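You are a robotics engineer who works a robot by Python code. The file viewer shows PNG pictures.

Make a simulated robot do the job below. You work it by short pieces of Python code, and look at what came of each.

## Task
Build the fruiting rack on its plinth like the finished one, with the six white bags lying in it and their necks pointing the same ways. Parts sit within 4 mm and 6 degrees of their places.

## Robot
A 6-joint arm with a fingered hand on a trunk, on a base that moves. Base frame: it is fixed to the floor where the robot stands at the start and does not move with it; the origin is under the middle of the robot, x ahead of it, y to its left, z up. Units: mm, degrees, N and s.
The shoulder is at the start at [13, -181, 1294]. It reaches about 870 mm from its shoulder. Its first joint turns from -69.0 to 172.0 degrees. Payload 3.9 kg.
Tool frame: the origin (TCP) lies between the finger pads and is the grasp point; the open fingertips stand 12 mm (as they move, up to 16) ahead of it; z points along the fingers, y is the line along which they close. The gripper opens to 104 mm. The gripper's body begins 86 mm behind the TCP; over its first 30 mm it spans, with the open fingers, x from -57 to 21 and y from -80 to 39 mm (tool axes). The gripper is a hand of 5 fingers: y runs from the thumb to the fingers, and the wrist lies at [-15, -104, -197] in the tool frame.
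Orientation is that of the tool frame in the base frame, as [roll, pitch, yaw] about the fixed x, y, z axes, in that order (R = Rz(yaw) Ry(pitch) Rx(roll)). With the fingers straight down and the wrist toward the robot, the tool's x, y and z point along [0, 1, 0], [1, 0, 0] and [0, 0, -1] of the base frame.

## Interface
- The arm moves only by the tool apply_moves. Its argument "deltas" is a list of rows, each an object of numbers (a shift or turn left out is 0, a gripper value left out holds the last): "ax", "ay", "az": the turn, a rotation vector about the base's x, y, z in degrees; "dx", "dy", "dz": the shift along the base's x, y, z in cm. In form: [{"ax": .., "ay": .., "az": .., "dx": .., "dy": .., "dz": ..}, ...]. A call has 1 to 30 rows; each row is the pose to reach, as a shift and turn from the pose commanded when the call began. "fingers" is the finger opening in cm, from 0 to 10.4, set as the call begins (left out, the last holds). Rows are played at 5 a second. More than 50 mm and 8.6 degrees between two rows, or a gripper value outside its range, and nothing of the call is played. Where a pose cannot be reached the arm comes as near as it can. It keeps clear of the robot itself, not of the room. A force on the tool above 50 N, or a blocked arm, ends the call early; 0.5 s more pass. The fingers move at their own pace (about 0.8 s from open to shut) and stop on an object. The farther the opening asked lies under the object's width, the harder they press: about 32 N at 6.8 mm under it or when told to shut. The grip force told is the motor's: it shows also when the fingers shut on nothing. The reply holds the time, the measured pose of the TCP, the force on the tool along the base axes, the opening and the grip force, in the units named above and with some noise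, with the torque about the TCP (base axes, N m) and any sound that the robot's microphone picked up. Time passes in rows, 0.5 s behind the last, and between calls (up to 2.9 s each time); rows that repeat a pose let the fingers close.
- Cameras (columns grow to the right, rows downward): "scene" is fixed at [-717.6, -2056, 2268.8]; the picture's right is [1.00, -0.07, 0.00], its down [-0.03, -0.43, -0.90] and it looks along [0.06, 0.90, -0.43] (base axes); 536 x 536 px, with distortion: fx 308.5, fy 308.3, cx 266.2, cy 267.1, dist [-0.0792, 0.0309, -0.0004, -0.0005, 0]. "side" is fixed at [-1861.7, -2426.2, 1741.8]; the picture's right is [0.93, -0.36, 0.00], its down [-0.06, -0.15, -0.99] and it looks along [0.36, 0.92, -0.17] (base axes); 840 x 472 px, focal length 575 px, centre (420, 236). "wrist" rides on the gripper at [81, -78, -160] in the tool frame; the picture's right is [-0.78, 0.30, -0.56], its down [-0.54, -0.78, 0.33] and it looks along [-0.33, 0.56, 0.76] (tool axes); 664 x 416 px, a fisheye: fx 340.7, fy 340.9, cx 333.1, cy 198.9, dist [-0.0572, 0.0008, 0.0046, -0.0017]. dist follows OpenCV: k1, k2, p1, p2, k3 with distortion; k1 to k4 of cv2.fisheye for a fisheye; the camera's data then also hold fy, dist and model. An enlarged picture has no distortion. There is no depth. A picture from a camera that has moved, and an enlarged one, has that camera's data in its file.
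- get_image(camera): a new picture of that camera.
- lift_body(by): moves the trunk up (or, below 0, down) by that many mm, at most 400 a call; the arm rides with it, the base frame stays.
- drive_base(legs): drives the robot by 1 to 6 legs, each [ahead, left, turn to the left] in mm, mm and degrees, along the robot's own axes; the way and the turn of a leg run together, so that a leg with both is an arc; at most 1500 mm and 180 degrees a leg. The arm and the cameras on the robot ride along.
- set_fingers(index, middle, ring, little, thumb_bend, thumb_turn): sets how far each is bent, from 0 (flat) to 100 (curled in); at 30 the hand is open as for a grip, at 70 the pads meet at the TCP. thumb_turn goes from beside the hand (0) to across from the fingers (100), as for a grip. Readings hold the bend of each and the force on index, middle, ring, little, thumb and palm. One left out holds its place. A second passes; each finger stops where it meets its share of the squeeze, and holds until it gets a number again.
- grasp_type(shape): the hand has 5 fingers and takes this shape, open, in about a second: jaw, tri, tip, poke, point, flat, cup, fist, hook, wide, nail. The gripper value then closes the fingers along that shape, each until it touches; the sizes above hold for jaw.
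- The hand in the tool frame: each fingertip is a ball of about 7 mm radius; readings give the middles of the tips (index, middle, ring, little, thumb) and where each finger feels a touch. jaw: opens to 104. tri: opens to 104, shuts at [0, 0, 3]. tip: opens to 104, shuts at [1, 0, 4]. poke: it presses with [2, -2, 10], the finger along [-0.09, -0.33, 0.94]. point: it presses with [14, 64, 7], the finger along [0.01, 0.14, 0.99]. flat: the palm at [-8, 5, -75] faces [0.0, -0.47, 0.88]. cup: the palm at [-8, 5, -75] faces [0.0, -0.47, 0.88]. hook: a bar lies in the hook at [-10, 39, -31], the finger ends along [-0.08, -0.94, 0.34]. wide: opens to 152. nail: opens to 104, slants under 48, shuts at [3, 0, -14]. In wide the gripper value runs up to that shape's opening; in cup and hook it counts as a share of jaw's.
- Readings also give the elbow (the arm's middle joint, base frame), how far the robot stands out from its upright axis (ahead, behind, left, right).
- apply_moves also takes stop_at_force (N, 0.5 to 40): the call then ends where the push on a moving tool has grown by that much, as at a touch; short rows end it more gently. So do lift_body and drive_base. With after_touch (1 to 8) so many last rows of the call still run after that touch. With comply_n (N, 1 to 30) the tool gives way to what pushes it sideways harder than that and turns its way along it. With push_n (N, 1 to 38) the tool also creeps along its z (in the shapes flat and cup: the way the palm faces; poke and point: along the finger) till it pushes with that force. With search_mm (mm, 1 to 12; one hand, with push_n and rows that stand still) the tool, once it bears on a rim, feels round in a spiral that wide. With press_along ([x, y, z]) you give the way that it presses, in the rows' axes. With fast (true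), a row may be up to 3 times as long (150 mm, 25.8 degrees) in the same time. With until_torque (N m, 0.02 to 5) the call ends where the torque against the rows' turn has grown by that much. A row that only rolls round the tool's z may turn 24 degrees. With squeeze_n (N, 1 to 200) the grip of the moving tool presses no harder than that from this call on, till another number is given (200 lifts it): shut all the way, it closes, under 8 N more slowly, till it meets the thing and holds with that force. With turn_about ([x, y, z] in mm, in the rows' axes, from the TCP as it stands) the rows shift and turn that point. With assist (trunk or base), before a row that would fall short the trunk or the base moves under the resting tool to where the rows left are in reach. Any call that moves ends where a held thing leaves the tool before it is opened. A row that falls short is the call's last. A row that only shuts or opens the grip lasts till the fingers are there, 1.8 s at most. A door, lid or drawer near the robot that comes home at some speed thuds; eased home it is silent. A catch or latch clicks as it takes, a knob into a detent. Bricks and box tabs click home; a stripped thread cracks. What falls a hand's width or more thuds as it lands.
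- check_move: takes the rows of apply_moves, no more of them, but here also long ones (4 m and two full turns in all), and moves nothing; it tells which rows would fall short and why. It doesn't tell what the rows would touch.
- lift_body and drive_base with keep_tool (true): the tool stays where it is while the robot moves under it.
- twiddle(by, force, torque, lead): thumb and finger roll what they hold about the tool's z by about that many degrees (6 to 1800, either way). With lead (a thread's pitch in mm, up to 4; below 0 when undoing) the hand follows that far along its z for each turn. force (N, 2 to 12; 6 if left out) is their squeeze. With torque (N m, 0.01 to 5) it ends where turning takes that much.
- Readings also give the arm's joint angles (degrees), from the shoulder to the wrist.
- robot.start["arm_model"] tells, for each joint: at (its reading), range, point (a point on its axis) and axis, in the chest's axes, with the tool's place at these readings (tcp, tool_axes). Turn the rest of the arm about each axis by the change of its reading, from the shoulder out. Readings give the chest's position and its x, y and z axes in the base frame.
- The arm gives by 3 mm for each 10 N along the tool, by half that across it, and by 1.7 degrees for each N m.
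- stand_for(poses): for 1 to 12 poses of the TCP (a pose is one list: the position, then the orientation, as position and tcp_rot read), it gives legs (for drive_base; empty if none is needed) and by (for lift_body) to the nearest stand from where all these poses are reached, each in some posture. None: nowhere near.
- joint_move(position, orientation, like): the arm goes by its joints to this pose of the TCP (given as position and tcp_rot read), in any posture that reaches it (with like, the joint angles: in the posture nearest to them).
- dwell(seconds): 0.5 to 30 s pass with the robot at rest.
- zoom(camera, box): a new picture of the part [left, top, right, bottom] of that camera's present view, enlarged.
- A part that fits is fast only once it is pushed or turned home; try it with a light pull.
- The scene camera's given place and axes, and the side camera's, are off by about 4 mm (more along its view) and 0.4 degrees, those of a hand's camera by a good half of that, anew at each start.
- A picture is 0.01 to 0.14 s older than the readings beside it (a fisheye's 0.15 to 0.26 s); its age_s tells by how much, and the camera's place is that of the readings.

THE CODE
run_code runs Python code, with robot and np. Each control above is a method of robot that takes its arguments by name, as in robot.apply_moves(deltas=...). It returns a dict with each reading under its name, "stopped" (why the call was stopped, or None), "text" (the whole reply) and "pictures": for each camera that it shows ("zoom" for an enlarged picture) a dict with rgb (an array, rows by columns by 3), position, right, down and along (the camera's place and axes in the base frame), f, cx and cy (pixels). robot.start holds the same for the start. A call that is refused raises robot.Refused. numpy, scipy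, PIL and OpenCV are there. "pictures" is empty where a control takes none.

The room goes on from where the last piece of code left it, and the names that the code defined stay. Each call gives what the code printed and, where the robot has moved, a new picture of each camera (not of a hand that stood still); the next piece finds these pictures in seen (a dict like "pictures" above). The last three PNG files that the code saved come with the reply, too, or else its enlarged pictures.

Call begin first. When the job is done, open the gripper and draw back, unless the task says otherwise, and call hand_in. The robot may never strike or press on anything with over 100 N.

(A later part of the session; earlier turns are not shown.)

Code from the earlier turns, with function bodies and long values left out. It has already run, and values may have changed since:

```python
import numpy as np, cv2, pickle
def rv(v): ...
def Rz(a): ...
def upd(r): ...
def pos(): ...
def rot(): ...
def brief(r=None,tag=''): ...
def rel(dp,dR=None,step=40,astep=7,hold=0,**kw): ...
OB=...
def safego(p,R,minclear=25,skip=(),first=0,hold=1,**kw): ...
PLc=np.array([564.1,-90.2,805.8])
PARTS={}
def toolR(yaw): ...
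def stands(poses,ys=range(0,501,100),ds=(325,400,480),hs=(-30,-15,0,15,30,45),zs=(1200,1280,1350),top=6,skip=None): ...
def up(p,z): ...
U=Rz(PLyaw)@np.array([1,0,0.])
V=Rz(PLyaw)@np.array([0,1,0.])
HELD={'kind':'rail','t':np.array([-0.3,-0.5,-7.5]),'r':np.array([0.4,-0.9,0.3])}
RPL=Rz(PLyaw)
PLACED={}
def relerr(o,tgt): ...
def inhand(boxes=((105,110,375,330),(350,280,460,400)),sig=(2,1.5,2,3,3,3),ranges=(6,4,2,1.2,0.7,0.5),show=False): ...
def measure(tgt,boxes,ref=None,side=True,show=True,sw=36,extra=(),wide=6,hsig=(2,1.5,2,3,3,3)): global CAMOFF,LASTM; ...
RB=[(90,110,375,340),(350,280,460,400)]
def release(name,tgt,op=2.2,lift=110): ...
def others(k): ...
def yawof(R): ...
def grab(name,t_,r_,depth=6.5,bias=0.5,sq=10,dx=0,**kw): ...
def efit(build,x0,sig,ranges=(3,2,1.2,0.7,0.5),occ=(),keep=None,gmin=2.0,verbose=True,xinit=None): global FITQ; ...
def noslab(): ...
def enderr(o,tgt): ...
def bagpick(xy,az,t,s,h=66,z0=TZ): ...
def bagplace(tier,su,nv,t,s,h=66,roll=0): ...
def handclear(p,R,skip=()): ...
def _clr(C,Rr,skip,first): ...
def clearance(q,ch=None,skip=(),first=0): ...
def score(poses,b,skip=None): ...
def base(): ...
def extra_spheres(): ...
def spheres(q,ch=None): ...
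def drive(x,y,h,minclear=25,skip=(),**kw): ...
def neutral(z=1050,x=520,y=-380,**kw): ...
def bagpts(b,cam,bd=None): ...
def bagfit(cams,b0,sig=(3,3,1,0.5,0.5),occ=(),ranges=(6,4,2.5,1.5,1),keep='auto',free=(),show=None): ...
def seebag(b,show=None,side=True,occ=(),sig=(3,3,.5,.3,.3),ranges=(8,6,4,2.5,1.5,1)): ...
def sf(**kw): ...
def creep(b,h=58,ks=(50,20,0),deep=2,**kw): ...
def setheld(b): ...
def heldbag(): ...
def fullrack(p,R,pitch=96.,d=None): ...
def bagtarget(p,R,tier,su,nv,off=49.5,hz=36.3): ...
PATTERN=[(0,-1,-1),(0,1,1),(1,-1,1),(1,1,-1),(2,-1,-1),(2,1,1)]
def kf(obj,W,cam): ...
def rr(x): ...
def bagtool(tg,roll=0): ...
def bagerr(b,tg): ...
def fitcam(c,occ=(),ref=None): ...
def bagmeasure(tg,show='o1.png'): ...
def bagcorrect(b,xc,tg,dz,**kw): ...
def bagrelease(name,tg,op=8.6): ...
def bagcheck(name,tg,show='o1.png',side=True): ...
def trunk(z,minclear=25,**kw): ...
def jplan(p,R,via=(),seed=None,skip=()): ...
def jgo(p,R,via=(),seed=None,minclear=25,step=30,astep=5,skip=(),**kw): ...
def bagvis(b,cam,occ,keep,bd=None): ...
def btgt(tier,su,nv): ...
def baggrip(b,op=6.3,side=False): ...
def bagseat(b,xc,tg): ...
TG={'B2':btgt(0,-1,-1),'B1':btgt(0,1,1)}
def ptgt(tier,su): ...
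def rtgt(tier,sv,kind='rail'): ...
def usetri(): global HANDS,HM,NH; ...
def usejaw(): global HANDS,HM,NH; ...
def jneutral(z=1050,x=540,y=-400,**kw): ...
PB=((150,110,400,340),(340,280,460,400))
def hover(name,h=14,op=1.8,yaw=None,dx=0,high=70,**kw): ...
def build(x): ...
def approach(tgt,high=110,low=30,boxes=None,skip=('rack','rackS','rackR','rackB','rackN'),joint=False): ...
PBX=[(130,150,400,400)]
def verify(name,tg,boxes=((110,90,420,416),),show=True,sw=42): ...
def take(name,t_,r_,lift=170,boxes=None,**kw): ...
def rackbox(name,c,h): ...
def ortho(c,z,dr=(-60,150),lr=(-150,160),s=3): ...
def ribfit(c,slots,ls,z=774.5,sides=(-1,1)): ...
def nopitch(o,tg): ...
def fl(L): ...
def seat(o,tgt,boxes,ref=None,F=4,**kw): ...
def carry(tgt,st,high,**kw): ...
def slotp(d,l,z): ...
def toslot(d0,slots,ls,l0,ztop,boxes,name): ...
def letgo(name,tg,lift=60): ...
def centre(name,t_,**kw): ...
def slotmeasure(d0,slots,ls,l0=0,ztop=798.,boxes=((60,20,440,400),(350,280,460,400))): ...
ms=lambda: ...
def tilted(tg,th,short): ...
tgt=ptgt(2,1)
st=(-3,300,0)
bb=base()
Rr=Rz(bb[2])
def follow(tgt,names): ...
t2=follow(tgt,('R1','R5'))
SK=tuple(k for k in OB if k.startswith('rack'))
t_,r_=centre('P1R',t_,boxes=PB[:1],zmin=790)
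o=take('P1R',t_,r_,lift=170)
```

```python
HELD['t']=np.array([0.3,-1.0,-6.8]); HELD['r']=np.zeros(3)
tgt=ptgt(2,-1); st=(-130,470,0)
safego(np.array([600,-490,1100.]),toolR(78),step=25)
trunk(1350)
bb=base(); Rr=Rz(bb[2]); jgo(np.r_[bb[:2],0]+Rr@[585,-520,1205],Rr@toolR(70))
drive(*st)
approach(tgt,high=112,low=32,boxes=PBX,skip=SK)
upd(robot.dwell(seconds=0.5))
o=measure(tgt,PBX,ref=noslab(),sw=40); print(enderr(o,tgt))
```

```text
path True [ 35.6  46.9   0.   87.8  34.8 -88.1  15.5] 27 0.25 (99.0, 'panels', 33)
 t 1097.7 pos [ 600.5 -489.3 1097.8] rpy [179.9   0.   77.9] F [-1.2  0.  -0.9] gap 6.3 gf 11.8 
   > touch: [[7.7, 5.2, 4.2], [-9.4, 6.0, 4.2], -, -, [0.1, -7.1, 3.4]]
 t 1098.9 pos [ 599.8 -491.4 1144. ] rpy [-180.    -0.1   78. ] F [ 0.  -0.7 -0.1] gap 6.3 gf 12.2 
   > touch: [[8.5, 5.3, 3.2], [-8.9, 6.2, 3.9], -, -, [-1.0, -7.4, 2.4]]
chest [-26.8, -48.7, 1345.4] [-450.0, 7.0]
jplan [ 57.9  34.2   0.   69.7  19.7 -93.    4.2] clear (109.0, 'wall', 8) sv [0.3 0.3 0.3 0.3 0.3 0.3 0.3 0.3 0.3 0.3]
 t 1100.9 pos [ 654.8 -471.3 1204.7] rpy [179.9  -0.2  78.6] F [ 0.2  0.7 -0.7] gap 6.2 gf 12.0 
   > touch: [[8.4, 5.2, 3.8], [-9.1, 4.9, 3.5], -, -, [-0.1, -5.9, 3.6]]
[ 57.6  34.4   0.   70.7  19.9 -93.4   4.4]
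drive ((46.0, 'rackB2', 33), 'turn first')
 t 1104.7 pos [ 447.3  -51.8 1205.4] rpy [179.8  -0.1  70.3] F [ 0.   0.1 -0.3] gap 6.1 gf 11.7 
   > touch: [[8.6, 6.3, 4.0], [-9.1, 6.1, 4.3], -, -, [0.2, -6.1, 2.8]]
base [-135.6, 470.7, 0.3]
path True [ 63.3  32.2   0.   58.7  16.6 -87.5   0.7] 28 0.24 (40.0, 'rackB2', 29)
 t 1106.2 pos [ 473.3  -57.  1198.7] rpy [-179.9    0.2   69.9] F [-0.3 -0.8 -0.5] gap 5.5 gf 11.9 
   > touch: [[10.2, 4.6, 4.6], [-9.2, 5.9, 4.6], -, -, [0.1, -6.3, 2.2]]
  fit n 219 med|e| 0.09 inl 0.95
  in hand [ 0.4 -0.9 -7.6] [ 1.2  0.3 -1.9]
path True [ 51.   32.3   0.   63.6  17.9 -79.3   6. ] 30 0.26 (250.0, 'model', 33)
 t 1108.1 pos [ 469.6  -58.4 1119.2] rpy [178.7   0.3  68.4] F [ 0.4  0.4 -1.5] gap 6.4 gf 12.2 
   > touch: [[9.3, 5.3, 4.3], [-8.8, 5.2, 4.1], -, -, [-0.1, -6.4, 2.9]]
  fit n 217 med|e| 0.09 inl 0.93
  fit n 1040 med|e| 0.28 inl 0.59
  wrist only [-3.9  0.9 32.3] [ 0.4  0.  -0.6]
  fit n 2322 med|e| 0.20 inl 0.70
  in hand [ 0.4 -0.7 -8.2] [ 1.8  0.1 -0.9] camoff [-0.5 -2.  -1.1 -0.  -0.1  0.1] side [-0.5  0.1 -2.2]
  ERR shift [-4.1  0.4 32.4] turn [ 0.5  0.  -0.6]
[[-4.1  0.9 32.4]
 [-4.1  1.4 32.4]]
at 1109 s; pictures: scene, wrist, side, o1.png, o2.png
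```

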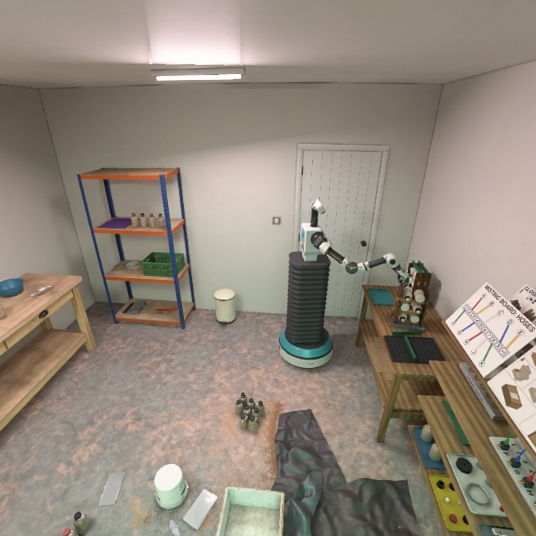

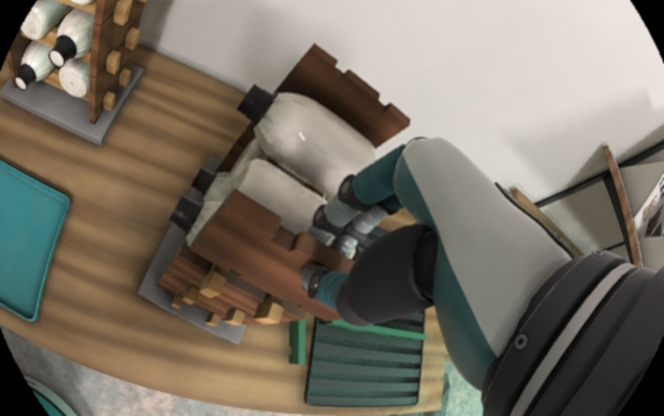

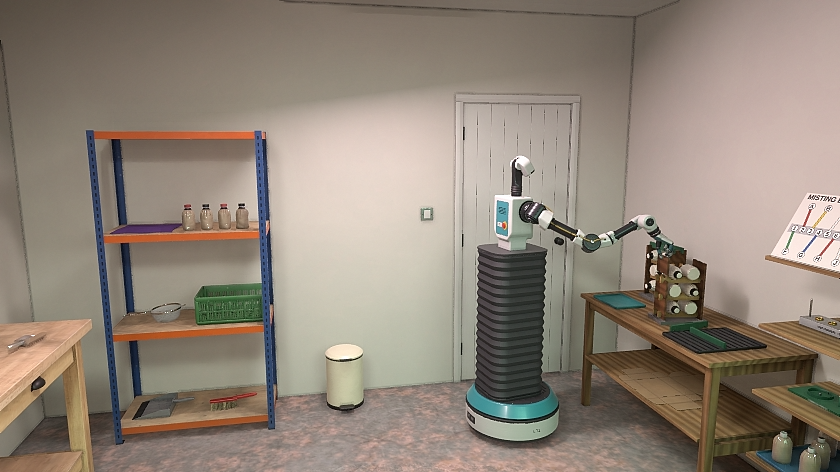

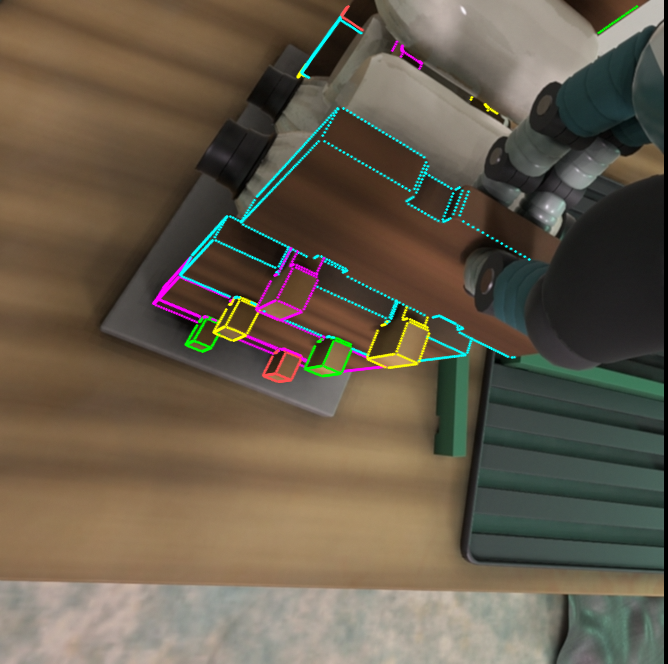

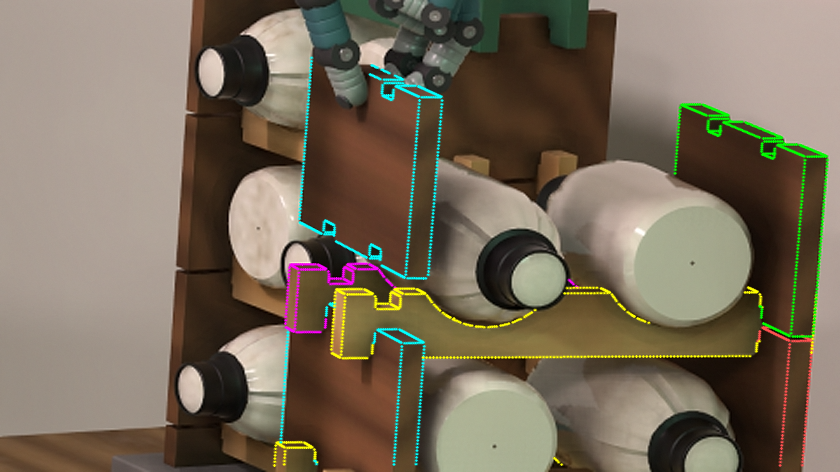

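```python
t2=follow(tgt,('R1','R5')); t2=(t2[0],t2[1]-V*0.3,t2[2])
o=seat(o,t2,PBX,sw=40)
if enderr(o,tgt)[:,2].max()<1.5:
    release('P1R',tgt,lift=80); HELD['kind']=None; TG['P1R']=tgt
    verify('P1R',tgt)
```

```text
follow [ 0.2 -0.5  0. ]
 t 1110.1 pos [ 473.1  -53.5 1105.3] rpy [178.5   0.   69. ] F [ 0.   0.3 -1.1] gap 6.4 gf 11.6 
   > touch: [[9.3, 5.9, 3.8], [-8.9, 5.9, 4.8], -, -, [0.6, -5.6, 2.8]]
  fit n 215 med|e| 0.08 inl 0.95
  fit n 991 med|e| 0.28 inl 0.59
  wrist only [ 1.2 -0.8 19.5] [ 0.2 -0.2 -0. ]
  fit n 2277 med|e| 0.21 inl 0.70
  in hand [ 0.4 -0.6 -8.1] [ 1.8  0.1 -1. ] camoff [-0.7 -3.5 -0.   0.1 -0.   0.1] side [-0.5  0.  -2.1]
  ERR shift [ 1.  -1.5 19.5] turn [ 0.4 -0.2  0. ]
  ends [ 1.3 -1.  19.6  1.3 -1.  19.4]
 t 1110.9 pos [ 470.4  -56.4 1106.1] rpy [178.    0.3  69. ] F [-0.4 -0.3 -1.3] gap 6.4 gf 12.5 
   > touch: [[9.6, 6.0, 3.3], [-8.9, 6.3, 3.7], -, -, [0.3, -6.0, 2.5]]
  fit n 217 med|e| 0.08 inl 0.98
  fit n 1015 med|e| 0.28 inl 0.58
  wrist only [-0.2  1.1 20.1] [-0.3  0.1  0. ]
  fit n 2304 med|e| 0.21 inl 0.70
  in hand [ 0.4 -0.7 -8.1] [ 1.8  0.1 -0.9] camoff [-0.6 -1.  -0.1  0.  -0.2  0.1] side [-0.5  0.  -2.1]
  ERR shift [-0.3  0.9 20.3] turn [-0.3  0.1 -0. ]
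  ends [-0.4  0.4 20.2 -0.4  0.4 20.3]
 t 1112.3 pos [ 471.6  -55.8 1096.4] rpy [178.1   0.3  69. ] F [-0.3 -0.4 -1.4] gap 6.4 gf 11.6 
   > touch: [[9.2, 6.0, 3.6], [-8.7, 5.6, 4.2], -, -, [-0.1, -5.5, 2.6]]
  fit n 216 med|e| 0.08 inl 0.97
  fit n 968 med|e| 0.29 inl 0.58
  wrist only [ 0.4  0.5 11.1] [-0.2  0.1  0. ]
  fit n 2240 med|e| 0.20 inl 0.69
  in hand [ 0.4 -0.6 -8. ] [ 1.9  0.1 -0.9] camoff [-1.  -1.4  0.4  0.  -0.2  0.1] side [-0.4 -0.  -1.9]
  ERR shift [ 0.3  0.2 11. ] turn [-0.1  0.1 -0.1]
  ends [ 0.2 -0.1 11.   0.2  0.  11. ]
 t 1115.0 pos [ 471.2  -54.2 1086.2] rpy [177.9   0.2  69. ] F [ 0.5 -0.7  1.8] gap 6.2 gf 12.0 STOP:stopped in row 9: the force on the tool changed by as much as was asked; the commanded pose now lies on the row's line, as far along as the tool got
   > touch: [[9.0, 4.3, 3.6], [-8.2, 6.1, 3.3], -, -, [1.4, -6.6, 3.2]]
  fit n 193 med|e| 0.10 inl 0.91
  fit n 928 med|e| 0.27 inl 0.61
  wrist only [ 0.   1.  -0.2] [-0.3 -0.3 -0.3]
  fit n 2194 med|e| 0.21 inl 0.69
  in hand [ 0.8 -0.8 -8.4] [ 1.7  0.1 -0.9] camoff [-1.2 -3.3 -0.2  0.2 -0.1  0.1] side [-0.4  0.2 -1.6]
  ERR shift [0.1 0.9 0.5] turn [-0.5 -0.1 -0.1]
  ends [0.3 0.1 0.6 0.3 0.2 0.5]
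 t 1117.0 pos [ 470.8  -53.9 1085.5] rpy [178.1   0.2  69. ] F [ 0.5 -0.1  0. ] gap 21.6 gf 0.1 
 t 1118.2 pos [ 470.   -55.6 1106.7] rpy [178.    0.2  68.9] F [-0.3  0.1  0.3] gap 21.6 gf 0.1 
 t 1119.3 pos [ 471.5  -55.1 1167.1] rpy [178.1   0.2  68.9] F [0.5 0.5 1.4] gap 21.6 gf 0.0 
  fit n 1503 med|e| 0.33 inl 0.52
  fit n 2465 med|e| 0.26 inl 0.61
  VERIFY P1R shift [-0.3 -0.1  0.5] turn [ 0.  -0.1 -0.1]
at 1119 s; pictures: scene, wrist, side, o2.png, o1.png
```

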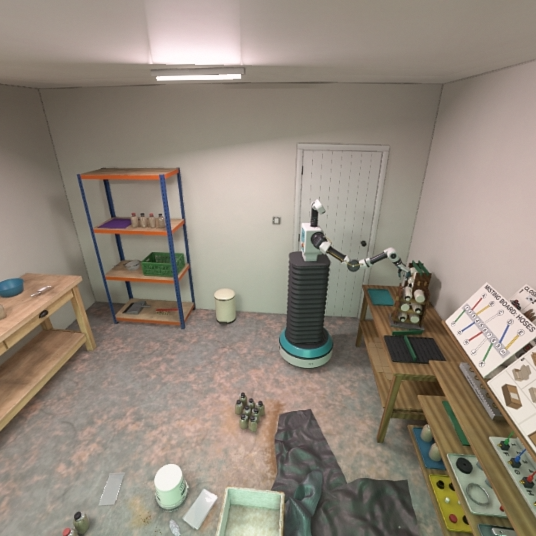

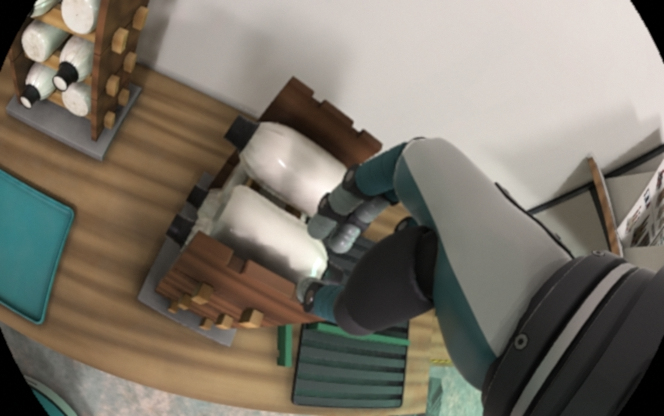

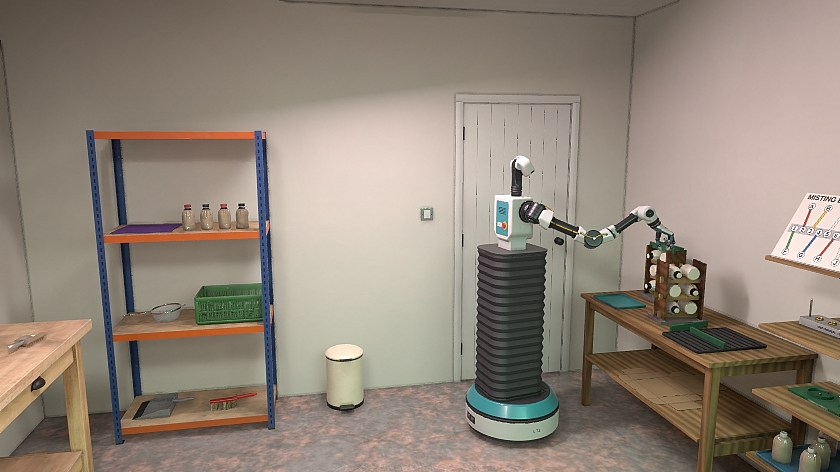

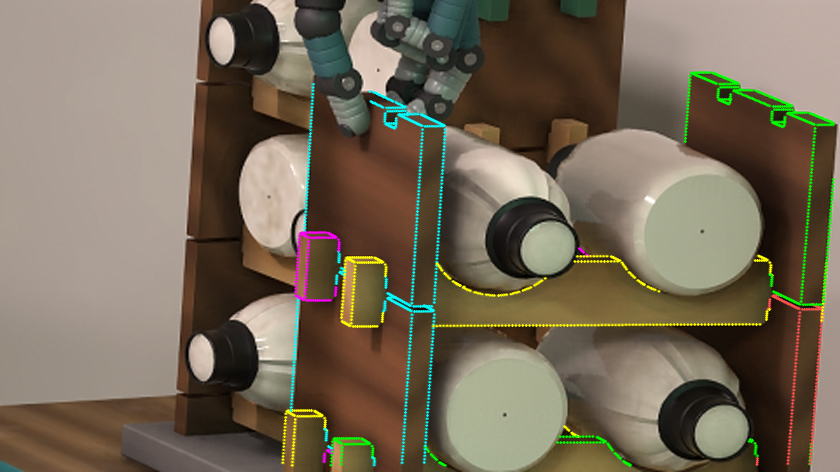

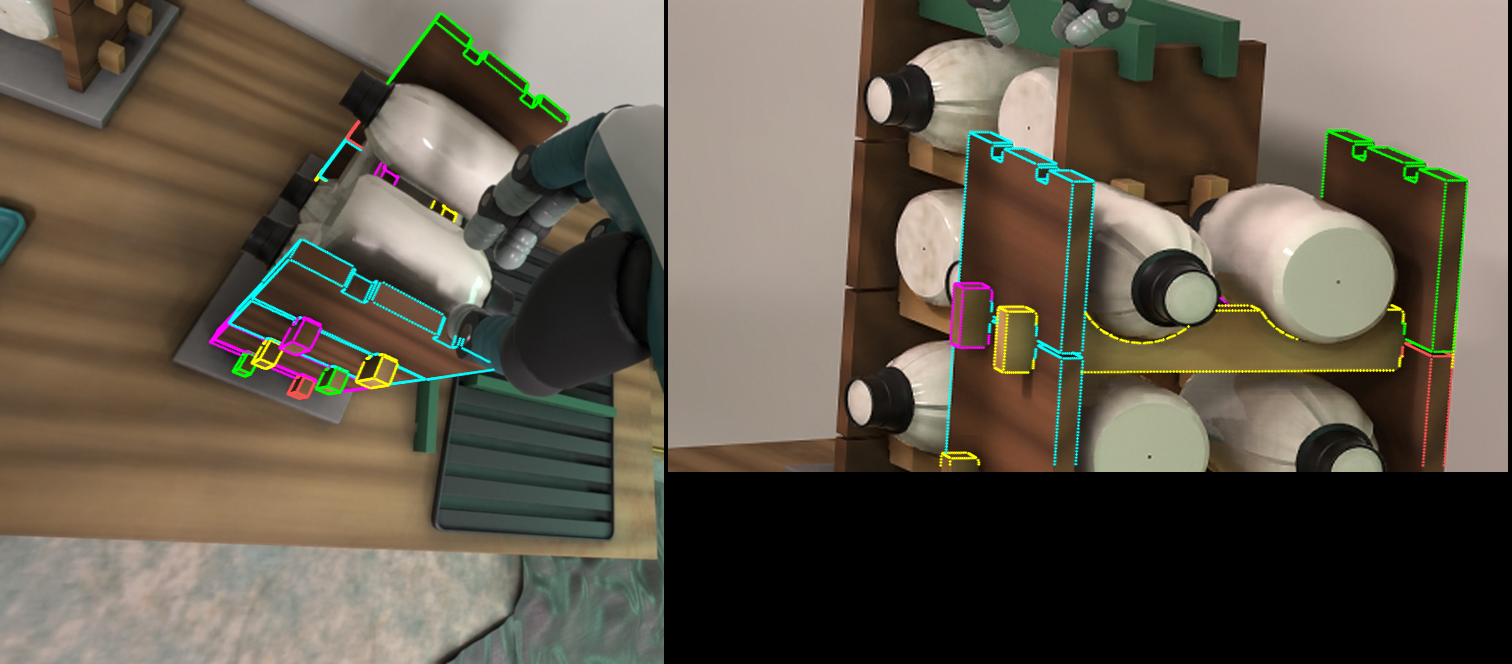

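```python
rackbox('rackP2n',PLc-100*U+[0,0,240],[6,65,48])
for k in('rackN','rackN1','rackN2'): OB.pop(k)
for i,(tier,su,nv) in enumerate(PATTERN):
    rackbox('rackn%d'%i,PLc+su*48*U+nv*76*V+[0,0,38+96*tier],[17,13,17]); rackbox('racks%d'%i,PLc+su*48*U+nv*55*V+[0,0,38+96*tier],[29,11,29])
SK=tuple(k for k in OB if k.startswith('rack'))
c=PARTS['T2'][1]; Rg=toolR(178.6); ax=Rg[:,0]
for dx in(0,20,40,60,80,100):
    out=[]
    for th in(0,5,10,15,20):
        R=rv(ax*-th)@Rg; p=up(c,-6)+ax*dx
        out.append((th,round(float((R@[0,0,-100])[1])),min(handclear(p+[0,0,h],R,skip=('table','tray'))[:2] for h in(0,20,50,100))))
    print(dx,out)
```

```text
0 [(0, 0, (4.0, 'rackn0')), (5, -9, (9.0, 'rackn0')), (10, -17, (14.0, 'rackn0')), (15, -26, (19.0, 'rackn0')), (20, -34, (24.0, 'rackn0'))]
20 [(0, 0, (9.0, 'rackn0')), (5, -9, (13.0, 'rackn0')), (10, -17, (18.0, 'rackn0')), (15, -26, (23.0, 'rackn0')), (20, -34, (28.0, 'rackn0'))]
40 [(0, 0, (14.0, 'rackn0')), (5, -9, (20.0, 'rackn0')), (10, -17, (24.0, 'rackn0')), (15, -26, (29.0, 'rackn0')), (20, -34, (34.0, 'rackn0'))]
60 [(0, 0, (19.0, 'rackn0')), (5, -9, (28.0, 'rackn0')), (10, -17, (32.0, 'rackn0')), (15, -26, (36.0, 'rackn0')), (20, -34, (41.0, 'rackn0'))]
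80 [(0, 0, (27.0, 'rackn0')), (5, -9, (34.0, 'rackn0')), (10, -17, (42.0, 'rackn0')), (15, -26, (48.0, 'rackn0')), (20, -34, (52.0, 'rackn0'))]
100 [(0, 0, (38.0, 'rackn0')), (5, -9, (45.0, 'rackn0')), (10, -17, (51.0, 'rackn0')), (15, -26, (58.0, 'rackn0')), (20, -34, (65.0, 'rackn0'))]
at 1119 s; pictures: none, as the robot has not moved
```

```python
for sv in(1,-1):
    t=rtgt(3,sv,'tie'); poses=[(up(t[1],-6),toolR(160)),(up(t[1],70),toolR(160))]
    print(sv,fl(stands(poses,ys=(-50,0,50,100,150,200,250),ds=(320,360,400,450),hs=(15,22,30,38),zs=(1350,),skip=(),top=7)))
R=rv(ax*-10)@Rg; p=up(c,-6)
print(fl(stands([(p,R),(p+[0,-70,60],R),(p+[0,-100,200],R)],ys=(-50,0,50,100,150),ds=(320,380,450),hs=(0,15,30,45),zs=(1200,1280,1350),skip=('tray','panels'),top=8)))
OB.pop('panels')
```

```text
1 [(21, -43, -50, 38, 1350), (21, 6, 0, 30, 1350), (21, -9, 150, 22, 1350), (20, 23, 100, 22, 1350), (20, 40, 200, 15, 1350), (19, -58, 100, 30, 1350), (19, -117, 50, 38, 1350)]
-1 [(19, -134, -50, 38, 1350), (18, -2, -50, 30, 1350), (18, -75, 0, 30, 1350), (18, -17, 100, 22, 1350), (18, -108, 100, 30, 1350), (18, 32, 150, 15, 1350), (17, -49, 150, 22, 1350)]
[(23, -2, -50, 15, 1280), (22, -2, -50, 15, 1350), (20, -2, -50, 15, 1200), (20, 6, 0, 15, 1280), (19, 6, 0, 15, 1350), (17, 15, 50, 15, 1280), (16, 6, 0, 15, 1200), (15, 23, 100, 15, 1280)]
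at 1119 s; pictures: none, as the robot has not moved
```

```python
brief(rel([0,0,30],step=20))
jneutral(z=1195,x=510,y=-470)
drive(-50,10,0)
t_,r_=hover('T1',h=15,show=False)
t_,r_=centre('T1',t_)
assert abs(t_[0])<3 and abs(t_[1])<2.5
o=take('T1',t_,r_,lift=170)
```

```text
t 1120.2 pos [ 471.7  -55.5 1198.6] rpy [178.1   0.2  68.9] F [-0.2 -0.2 -0.5] gap 21.6 gf 0.0 
jplan [ 37.2  50.2   0.   98.2  50.5 -95.3   6.5] clear (95.0, 'rackP2n', 2) sv [0.3 0.3 0.3 0.3 0.3 0.3 0.3 0.3 0.2 0.2]
 t 1121.7 pos [ 376.3   -2.8 1191. ] rpy [179.9  -0.1  90.2] F [-0.2 -0.2 -0.5] gap 21.5 gf 0.1 
[ 37.3  50.2   0.   98.3  50.3 -95.5   6.4]
drive ((93.0, 'rackP2n', 1), 'turn first')
 t 1125.2 pos [ 466.6 -461.9 1192.6] rpy [179.9  -0.1  90.4] F [ 0.5 -0.6  0. ] gap 21.5 gf 0.1 
base [-51.5, 8.6, 0.6]
path True [  6.5  32.1   0.   97.1  23.8 -66.5  14.8] 26 0.22 (150.0, 'table', 2)
 t 1128.1 pos [ 436.9 -406.5  925.5] rpy [-179.9    0.1   80.4] F [ 0.8 -0.6  0.5] gap 18.1 gf 0.2 
path True [  8.   23.8   0.   77.8  19.7 -50.    6.7] 47 0.37 (163.0, 'rackn4', 12)
 t 1129.7 pos [ 435.3 -401.5  810.6] rpy [-179.9    0.1   80.4] F [-0.8 -0.1 -0.8] gap 18.1 gf 0.0 
  fit n 116 med|e| 0.07 inl 0.97
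  d [-0.6  1.3  1.3 -1.  -0.1 -0.1] sd [0.4 0.5 1.2 0.7 0.3 0.1]
   T1 [ 435.2 -404.3  799.8] in tool [-2.7  0.3 10.8] [-1.1  0.2  0. ]
 t 1130.4 pos [ 435.  -407.   810.6] rpy [-179.9    0.1   80.4] F [-0.4  0.7  0.5] gap 18.1 gf 0.1 
  fit n 120 med|e| 0.05 inl 0.98
  d [-2.3 -0.1 -1.2 -0.9 -0.2  0.1] sd [0.3 0.3 0.7 0.6 0.3 0.1]
   T1 [ 434.9 -406.6  798.6] in tool [ 0.4 -0.2 12. ] [-2.   0.4 -0. ]
 t 1131.2 pos [ 437.2 -405.1  809.7] rpy [-179.9    0.1   80.4] F [ 0.  -0.5  0. ] gap 18.1 gf 0.0 
  fit n 118 med|e| 0.04 inl 0.99
  d [ 1.4 -1.5  0.6 -0.3 -0.2  0.1] sd [0.3 0.3 0.6 0.6 0.3 0.1]
   T1 [ 436.6 -405.4  799.2] in tool [-0.4 -0.5 10.5] [-2.3  0.6 -0.1]
 t 1132.9 pos [ 437.1 -405.2  792.3] rpy [-179.9    0.1   80.4] F [-0.3  0.   0.7] gap 18.1 gf 0.0 
 t 1135.0 pos [ 437.4 -405.3  792.2] rpy [-179.9    0.1   80.5] F [ 0.1 -0.4  0.3] gap 9.2 gf 10.3 
   > touch: [[7.9, 6.2, 3.6], [-9.4, 6.2, 4.4], -, -, [-0.5, -6.1, 2.0]]
[4.0, 5.0, 0.0, 0.1, 8.6, 0.0]
 t 1136.3 pos [ 437.2 -404.3  813.3] rpy [-179.9    0.1   80.4] F [ 0.   0.5 -0.6] gap 9.4 gf 9.9 
   > touch: [[8.2, 6.2, 3.8], [-8.2, 6.7, 4.1], -, -, [-0.4, -6.1, 2.8]]
 t 1138.4 pos [ 435.8 -405.3  962.9] rpy [-179.9    0.1   80.4] F [-0.5 -0.3 -0.8] gap 9.4 gf 9.7 
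   > touch: [[8.1, 6.1, 4.7], [-8.3, 5.8, 4.6], -, -, [-0.1, -6.4, 3.0]]
  fit n 177 med|e| 0.06 inl 0.95
  in hand [-0.4 -1.3 -7. ] [-1.   0.4  0.3]
at 1138 s; pictures: scene, wrist, side, o1.png
```

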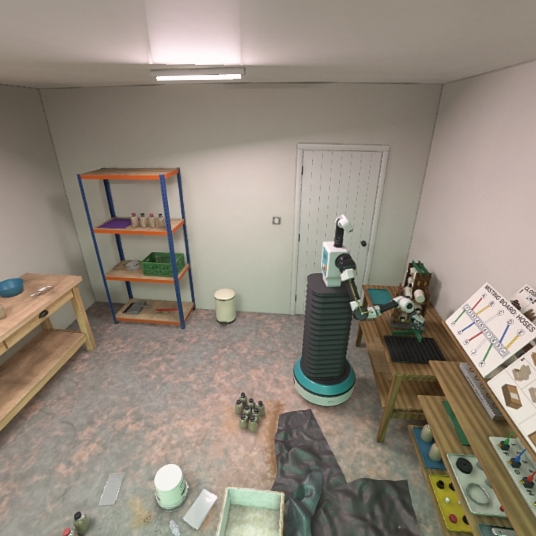

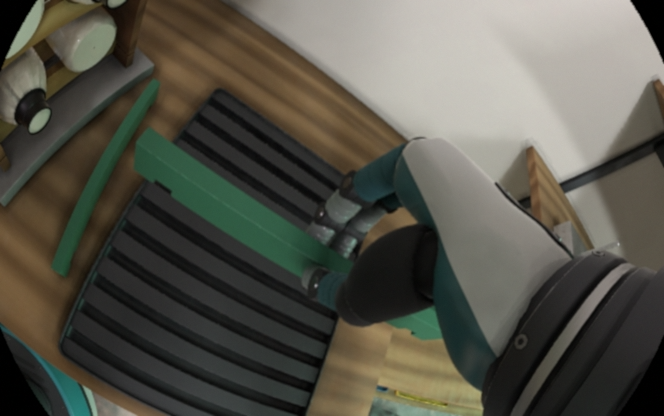

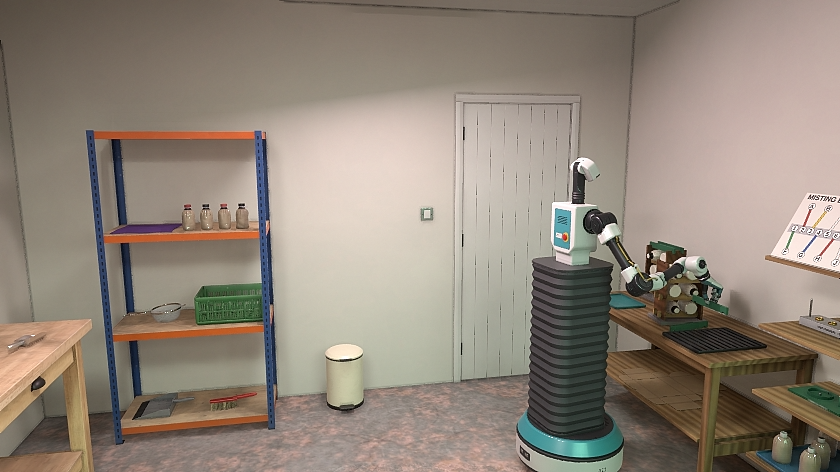

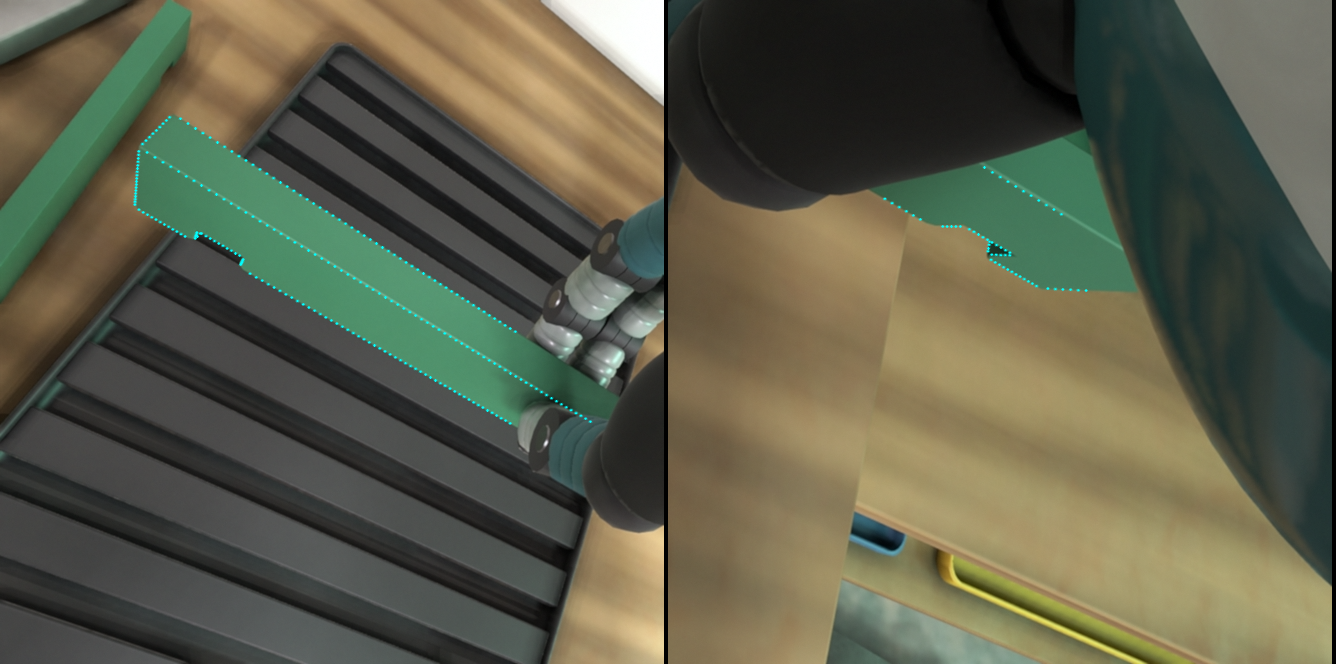

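```python
tgt=rtgt(3,1,'tie'); st=(0,10,30)
safego(pos()+[20,-10,80],rot(),step=25)
jgo(*carry(tgt,st,72))
drive(*st)
approach(tgt,high=65,low=34,skip=SK)
upd(robot.dwell(seconds=0.5))
o=measure(tgt,RB,ref=noslab(),sw=40,side=False); print(enderr(o,tgt))
```

```text
path True [ 16.6  39.8   0.  103.8  31.4 -81.9  17.9] 33 0.29 (128.0, 'rackn4', 34)
 t 1139.6 pos [ 457.5 -414.  1041.5] rpy [-179.9    0.1   80.4] F [ 0.   0.6 -1. ] gap 9.4 gf 10.3 
   > touch: [[8.2, 6.0, 4.5], [-8.6, 5.8, 4.1], -, -, [-0.6, -5.9, 3.4]]
jplan [ 29.9  53.6   0.  113.3  77.2 -96.2 -11.8] clear (111.0, 'rackn4', 34) sv [0.3 0.3 0.3 0.2 0.2 0.2 0.2 0.2 0.2 0.2]
 t 1142.5 pos [ 411.6 -342.5 1175.4] rpy [-179.     0.   131.1] F [ 0.8 -0.5 -0.6] gap 7.9 gf 9.9 
   > touch: [[10.3, 6.1, 3.9], [-7.8, 5.8, 3.5], -, -, [0.9, -6.5, 3.1]]
[ 30.1  53.9   0.  113.   77.9 -96.3 -11.9]
drive ((56.0, 'rackP2f', 28), 'turn first')
 t 1145.7 pos [ 577.7  -67.8 1175.3] rpy [-179.1   -0.3  160.8] F [-0.2  0.1 -0.5] gap 6.3 gf 10.5 
   > touch: [[10.1, 5.9, 4.2], [-9.5, 6.1, 4.5], -, -, [0.1, -6.2, 2.7]]
base [-0.1, 9.4, 30.3]
path True [ 28.3  53.9   0.  113.9  76.7 -94.8 -11.7] 20 0.2 (47.0, 'rackP2n', 34)
 t 1146.3 pos [ 572.8  -63.5 1170.1] rpy [-178.7    0.4  160.3] F [ 0.3 -0.4 -0.1] gap 6.3 gf 10.3 
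   > touch: [[9.6, 5.8, 3.4], [-9.2, 5.9, 5.5], -, -, [0.1, -5.5, 3.1]]
  fit n 179 med|e| 0.06 inl 0.98
  in hand [-0.5 -0.8 -6.3] [0.6 1.2 0.6]
path True [ 21.5  56.3   0.  114.8  76.6 -86.5 -13.8] 29 0.19 (195.0, 'wall', 28)
 t 1147.5 pos [ 572.   -62.5 1140.6] rpy [179.1   1.2 160.8] F [ 0.2 -0.2 -0.9] gap 6.6 gf 10.0 
   > touch: [[9.0, 5.8, 3.8], [-9.3, 6.4, 4.6], -, -, [-0.1, -5.5, 2.9]]
  fit n 177 med|e| 0.04 inl 0.99
  fit n 795 med|e| 0.20 inl 0.72
  wrist only [ 1.6  1.5 35.1] [-1.1  1.4 -1.9]
  in hand [-0.8 -1.1 -6.5] [ 0.  -0.2  2.9] camoff [-0.6 -0.7 -0.2  0.1 -0.1  0.3] side [0. 0. 0.]
  ERR shift [ 1.6  1.5 35.1] turn [-1.1  1.4 -1.9]
[[ 0.8 -2.3 32.7]
 [ 0.9  4.2 37.6]]
at 1148 s; pictures: scene, wrist, side, o1.png
```

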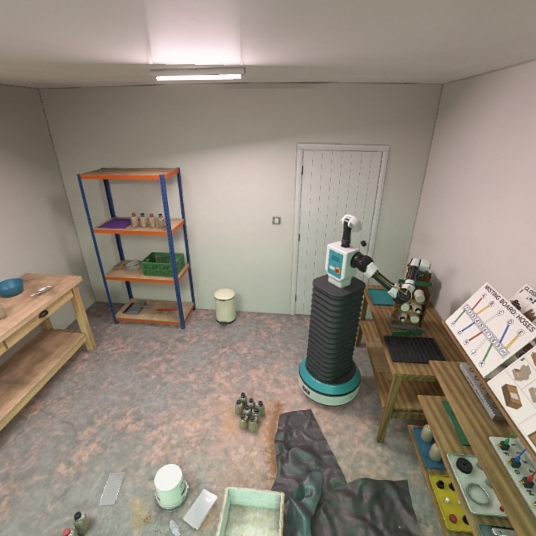

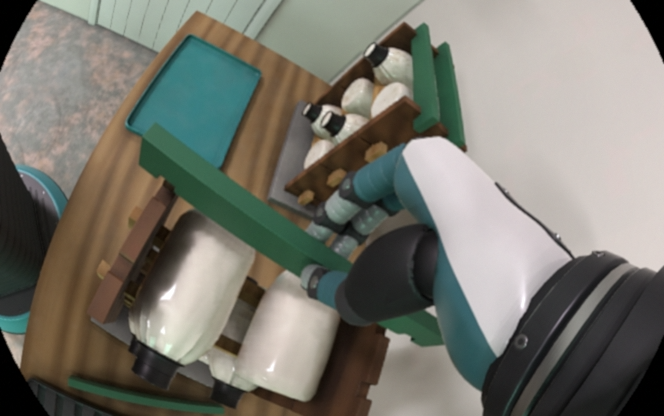

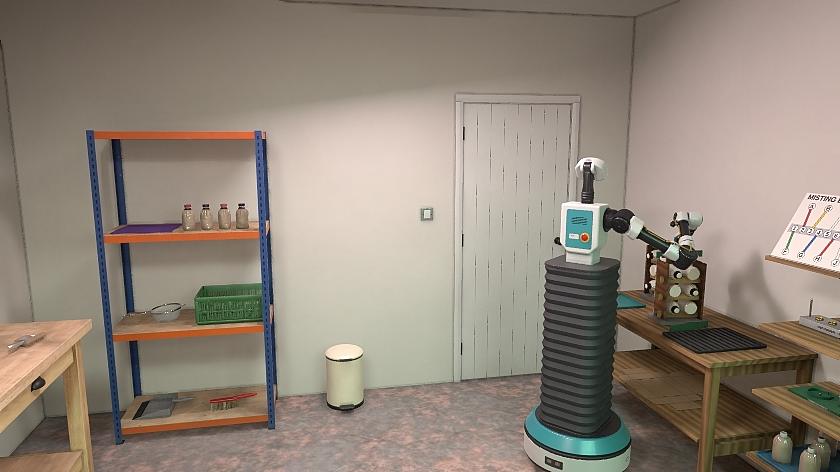

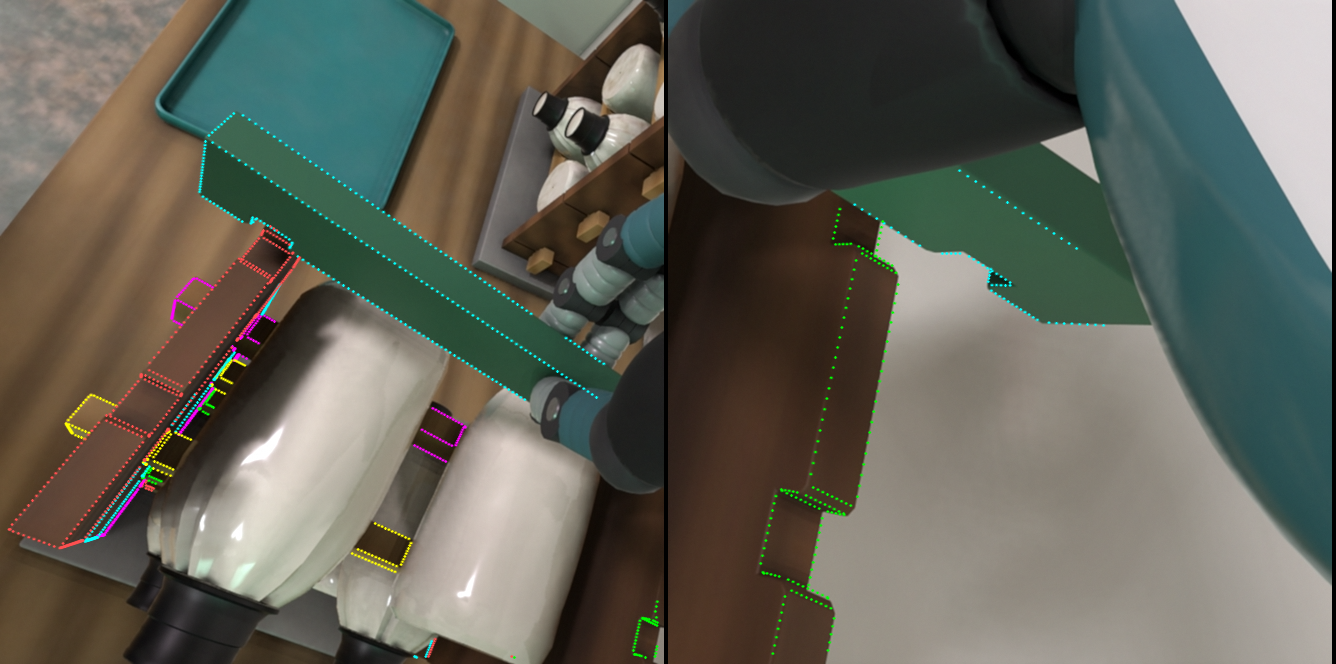

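```python
import inspect
print(pos(), rot(), base())
print(HELD)
print(tgt)
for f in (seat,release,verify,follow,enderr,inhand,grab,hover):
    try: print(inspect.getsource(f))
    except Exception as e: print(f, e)
```

```text
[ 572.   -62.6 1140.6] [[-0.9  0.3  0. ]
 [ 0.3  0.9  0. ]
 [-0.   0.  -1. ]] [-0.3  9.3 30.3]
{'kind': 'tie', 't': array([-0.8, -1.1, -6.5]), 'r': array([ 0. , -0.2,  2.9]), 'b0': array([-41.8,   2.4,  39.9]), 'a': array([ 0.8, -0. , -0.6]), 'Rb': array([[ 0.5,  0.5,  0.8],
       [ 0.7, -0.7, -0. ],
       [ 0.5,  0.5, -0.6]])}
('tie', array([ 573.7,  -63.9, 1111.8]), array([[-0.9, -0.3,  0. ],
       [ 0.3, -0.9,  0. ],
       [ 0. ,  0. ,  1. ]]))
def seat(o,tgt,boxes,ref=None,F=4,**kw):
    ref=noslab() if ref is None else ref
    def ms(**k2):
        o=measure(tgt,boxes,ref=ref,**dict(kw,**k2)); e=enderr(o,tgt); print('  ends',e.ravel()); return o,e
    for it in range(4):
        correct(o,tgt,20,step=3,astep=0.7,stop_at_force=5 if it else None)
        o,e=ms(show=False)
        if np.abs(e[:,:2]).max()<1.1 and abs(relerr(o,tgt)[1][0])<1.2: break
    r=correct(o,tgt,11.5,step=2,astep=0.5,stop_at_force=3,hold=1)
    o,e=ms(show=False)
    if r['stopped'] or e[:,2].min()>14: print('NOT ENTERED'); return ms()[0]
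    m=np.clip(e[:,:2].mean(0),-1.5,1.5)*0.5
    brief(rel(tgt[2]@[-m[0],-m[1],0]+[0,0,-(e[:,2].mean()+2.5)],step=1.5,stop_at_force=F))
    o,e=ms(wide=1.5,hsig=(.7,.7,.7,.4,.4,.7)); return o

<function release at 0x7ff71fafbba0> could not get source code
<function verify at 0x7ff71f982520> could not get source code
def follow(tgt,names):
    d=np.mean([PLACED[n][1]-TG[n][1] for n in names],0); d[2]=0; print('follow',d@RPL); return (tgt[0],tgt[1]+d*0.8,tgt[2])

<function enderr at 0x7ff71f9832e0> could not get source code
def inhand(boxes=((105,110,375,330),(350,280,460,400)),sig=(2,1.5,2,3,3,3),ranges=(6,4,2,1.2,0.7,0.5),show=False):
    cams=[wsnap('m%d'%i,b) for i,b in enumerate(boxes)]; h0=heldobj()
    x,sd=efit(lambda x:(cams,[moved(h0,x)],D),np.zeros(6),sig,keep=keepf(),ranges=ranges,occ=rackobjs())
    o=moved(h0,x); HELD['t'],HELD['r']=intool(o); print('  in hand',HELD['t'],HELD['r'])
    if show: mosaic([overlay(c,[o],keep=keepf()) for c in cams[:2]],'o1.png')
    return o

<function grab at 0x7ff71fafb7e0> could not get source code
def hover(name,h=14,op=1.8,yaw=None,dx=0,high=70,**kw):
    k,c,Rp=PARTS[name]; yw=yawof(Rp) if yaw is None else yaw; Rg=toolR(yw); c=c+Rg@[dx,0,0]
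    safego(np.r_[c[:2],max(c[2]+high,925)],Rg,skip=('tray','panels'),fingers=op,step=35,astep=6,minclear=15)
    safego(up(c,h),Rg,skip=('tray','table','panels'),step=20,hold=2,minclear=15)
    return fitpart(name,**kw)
at 1148 s; pictures: none, as the robot has not moved
```

```python
o=seat(o,follow(tgt,('P1L','P1R')),RB,sw=40,side=False)
print(enderr(o,tgt))
```

```text
follow [ 0.2 -0.3  0. ]
 t 1149.7 pos [ 576.9  -62.  1125.3] rpy [-180.    -0.1  162.3] F [-0.9  0.4 -1. ] gap 7.3 gf 9.7 
   > touch: [[9.6, 6.5, 3.6], [-9.0, 5.8, 4.2], -, -, [0.6, -5.8, 3.3]]
  fit n 172 med|e| 0.04 inl 0.97
  fit n 712 med|e| 0.20 inl 0.70
  wrist only [-0.6 -0.2 19.9] [0.1 0.4 0.8]
  in hand [-0.8 -0.9 -6.5] [ 0.2 -0.3  1.8] camoff [-3.1 -1.1 -0.   0.  -0.2  0.3] side [0. 0. 0.]
  ERR shift [-0.6 -0.2 19.9] turn [0.1 0.4 0.8]
  ends [-0.8  1.3 19.3 -0.8 -1.5 20.6]
 t 1150.7 pos [ 573.   -62.1 1125. ] rpy [-179.7   -0.5  161.8] F [ 0.8 -0.4  0. ] gap 7.3 gf 10.3 
   > touch: [[9.6, 7.1, 4.7], [-8.3, 6.8, 3.9], -, -, [-0.4, -5.5, 3.8]]
  fit n 172 med|e| 0.05 inl 0.96
  fit n 738 med|e| 0.22 inl 0.70
  wrist only [ 0.4  0.1 20.2] [ 0.2 -0.2  0.3]
  in hand [-0.9 -1.  -6.5] [ 0.2 -0.2  1.7] camoff [-0.3 -0.8  0.5  0.2 -0.2  0.3] side [0. 0. 0.]
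  ERR shift [ 0.4  0.1 20.2] turn [ 0.2 -0.2  0.3]
  ends [ 0.5  0.8 20.6  0.5 -0.4 19.8]
 t 1152.2 pos [ 575.8  -61.8 1116.1] rpy [179.6  -0.3 161.2] F [ 0.  -0.1 -1. ] gap 8.1 gf 9.8 
   > touch: [[8.8, 5.6, 3.2], [-8.2, 6.0, 3.5], -, -, [-0.9, -6.2, 2.5]]
  fit n 170 med|e| 0.05 inl 0.98
  fit n 704 med|e| 0.21 inl 0.72
  wrist only [-1.  -0.1 12. ] [-1.1 -1.4  3.1]
  in hand [-1.3 -1.  -6.4] [-0.4  1.3 -1.7] camoff [-2.  -1.1  1.3  0.2 -0.2  0.3] side [0. 0. 0.]
  ERR shift [-1.  -0.1 12. ] turn [-1.1 -1.4  3.1]
  ends [-0.4  4.8 14.5 -0.  -6.1  9.5]
 t 1153.7 pos [ 574.3  -61.1 1113.3] rpy [179.6  -0.4 161.2] F [-0.3  0.   1.6] gap 8.6 gf 10.2 STOP:stopped in row 5: the force on the tool changed by as much as was asked; the commanded pose now lies on the row's line, as far along as the tool got
   > touch: [[8.7, 6.4, 2.9], [-7.7, 6.5, 3.4], -, -, [-0.6, -5.9, 3.3]]
  fit n 168 med|e| 0.05 inl 0.98
  fit n 708 med|e| 0.21 inl 0.73
  wrist only [-0.5  0.4  9.5] [-1.1 -0.9  2.6]
  in hand [-1.3 -1.5 -7.1] [-0.4  0.7 -1.1] camoff [-1.1 -1.7  0.9  0.1 -0.3  0.3] side [0. 0. 0.]
  ERR shift [-0.5  0.4  9.5] turn [-1.1 -0.9  2.6]
  ends [-0.1  4.5 11.1  0.1 -4.7  8.1]
[[-0.2  4.7 11.1]
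 [-0.  -4.5  8.1]]
at 1154 s; pictures: scene, wrist, side, o1.png
```

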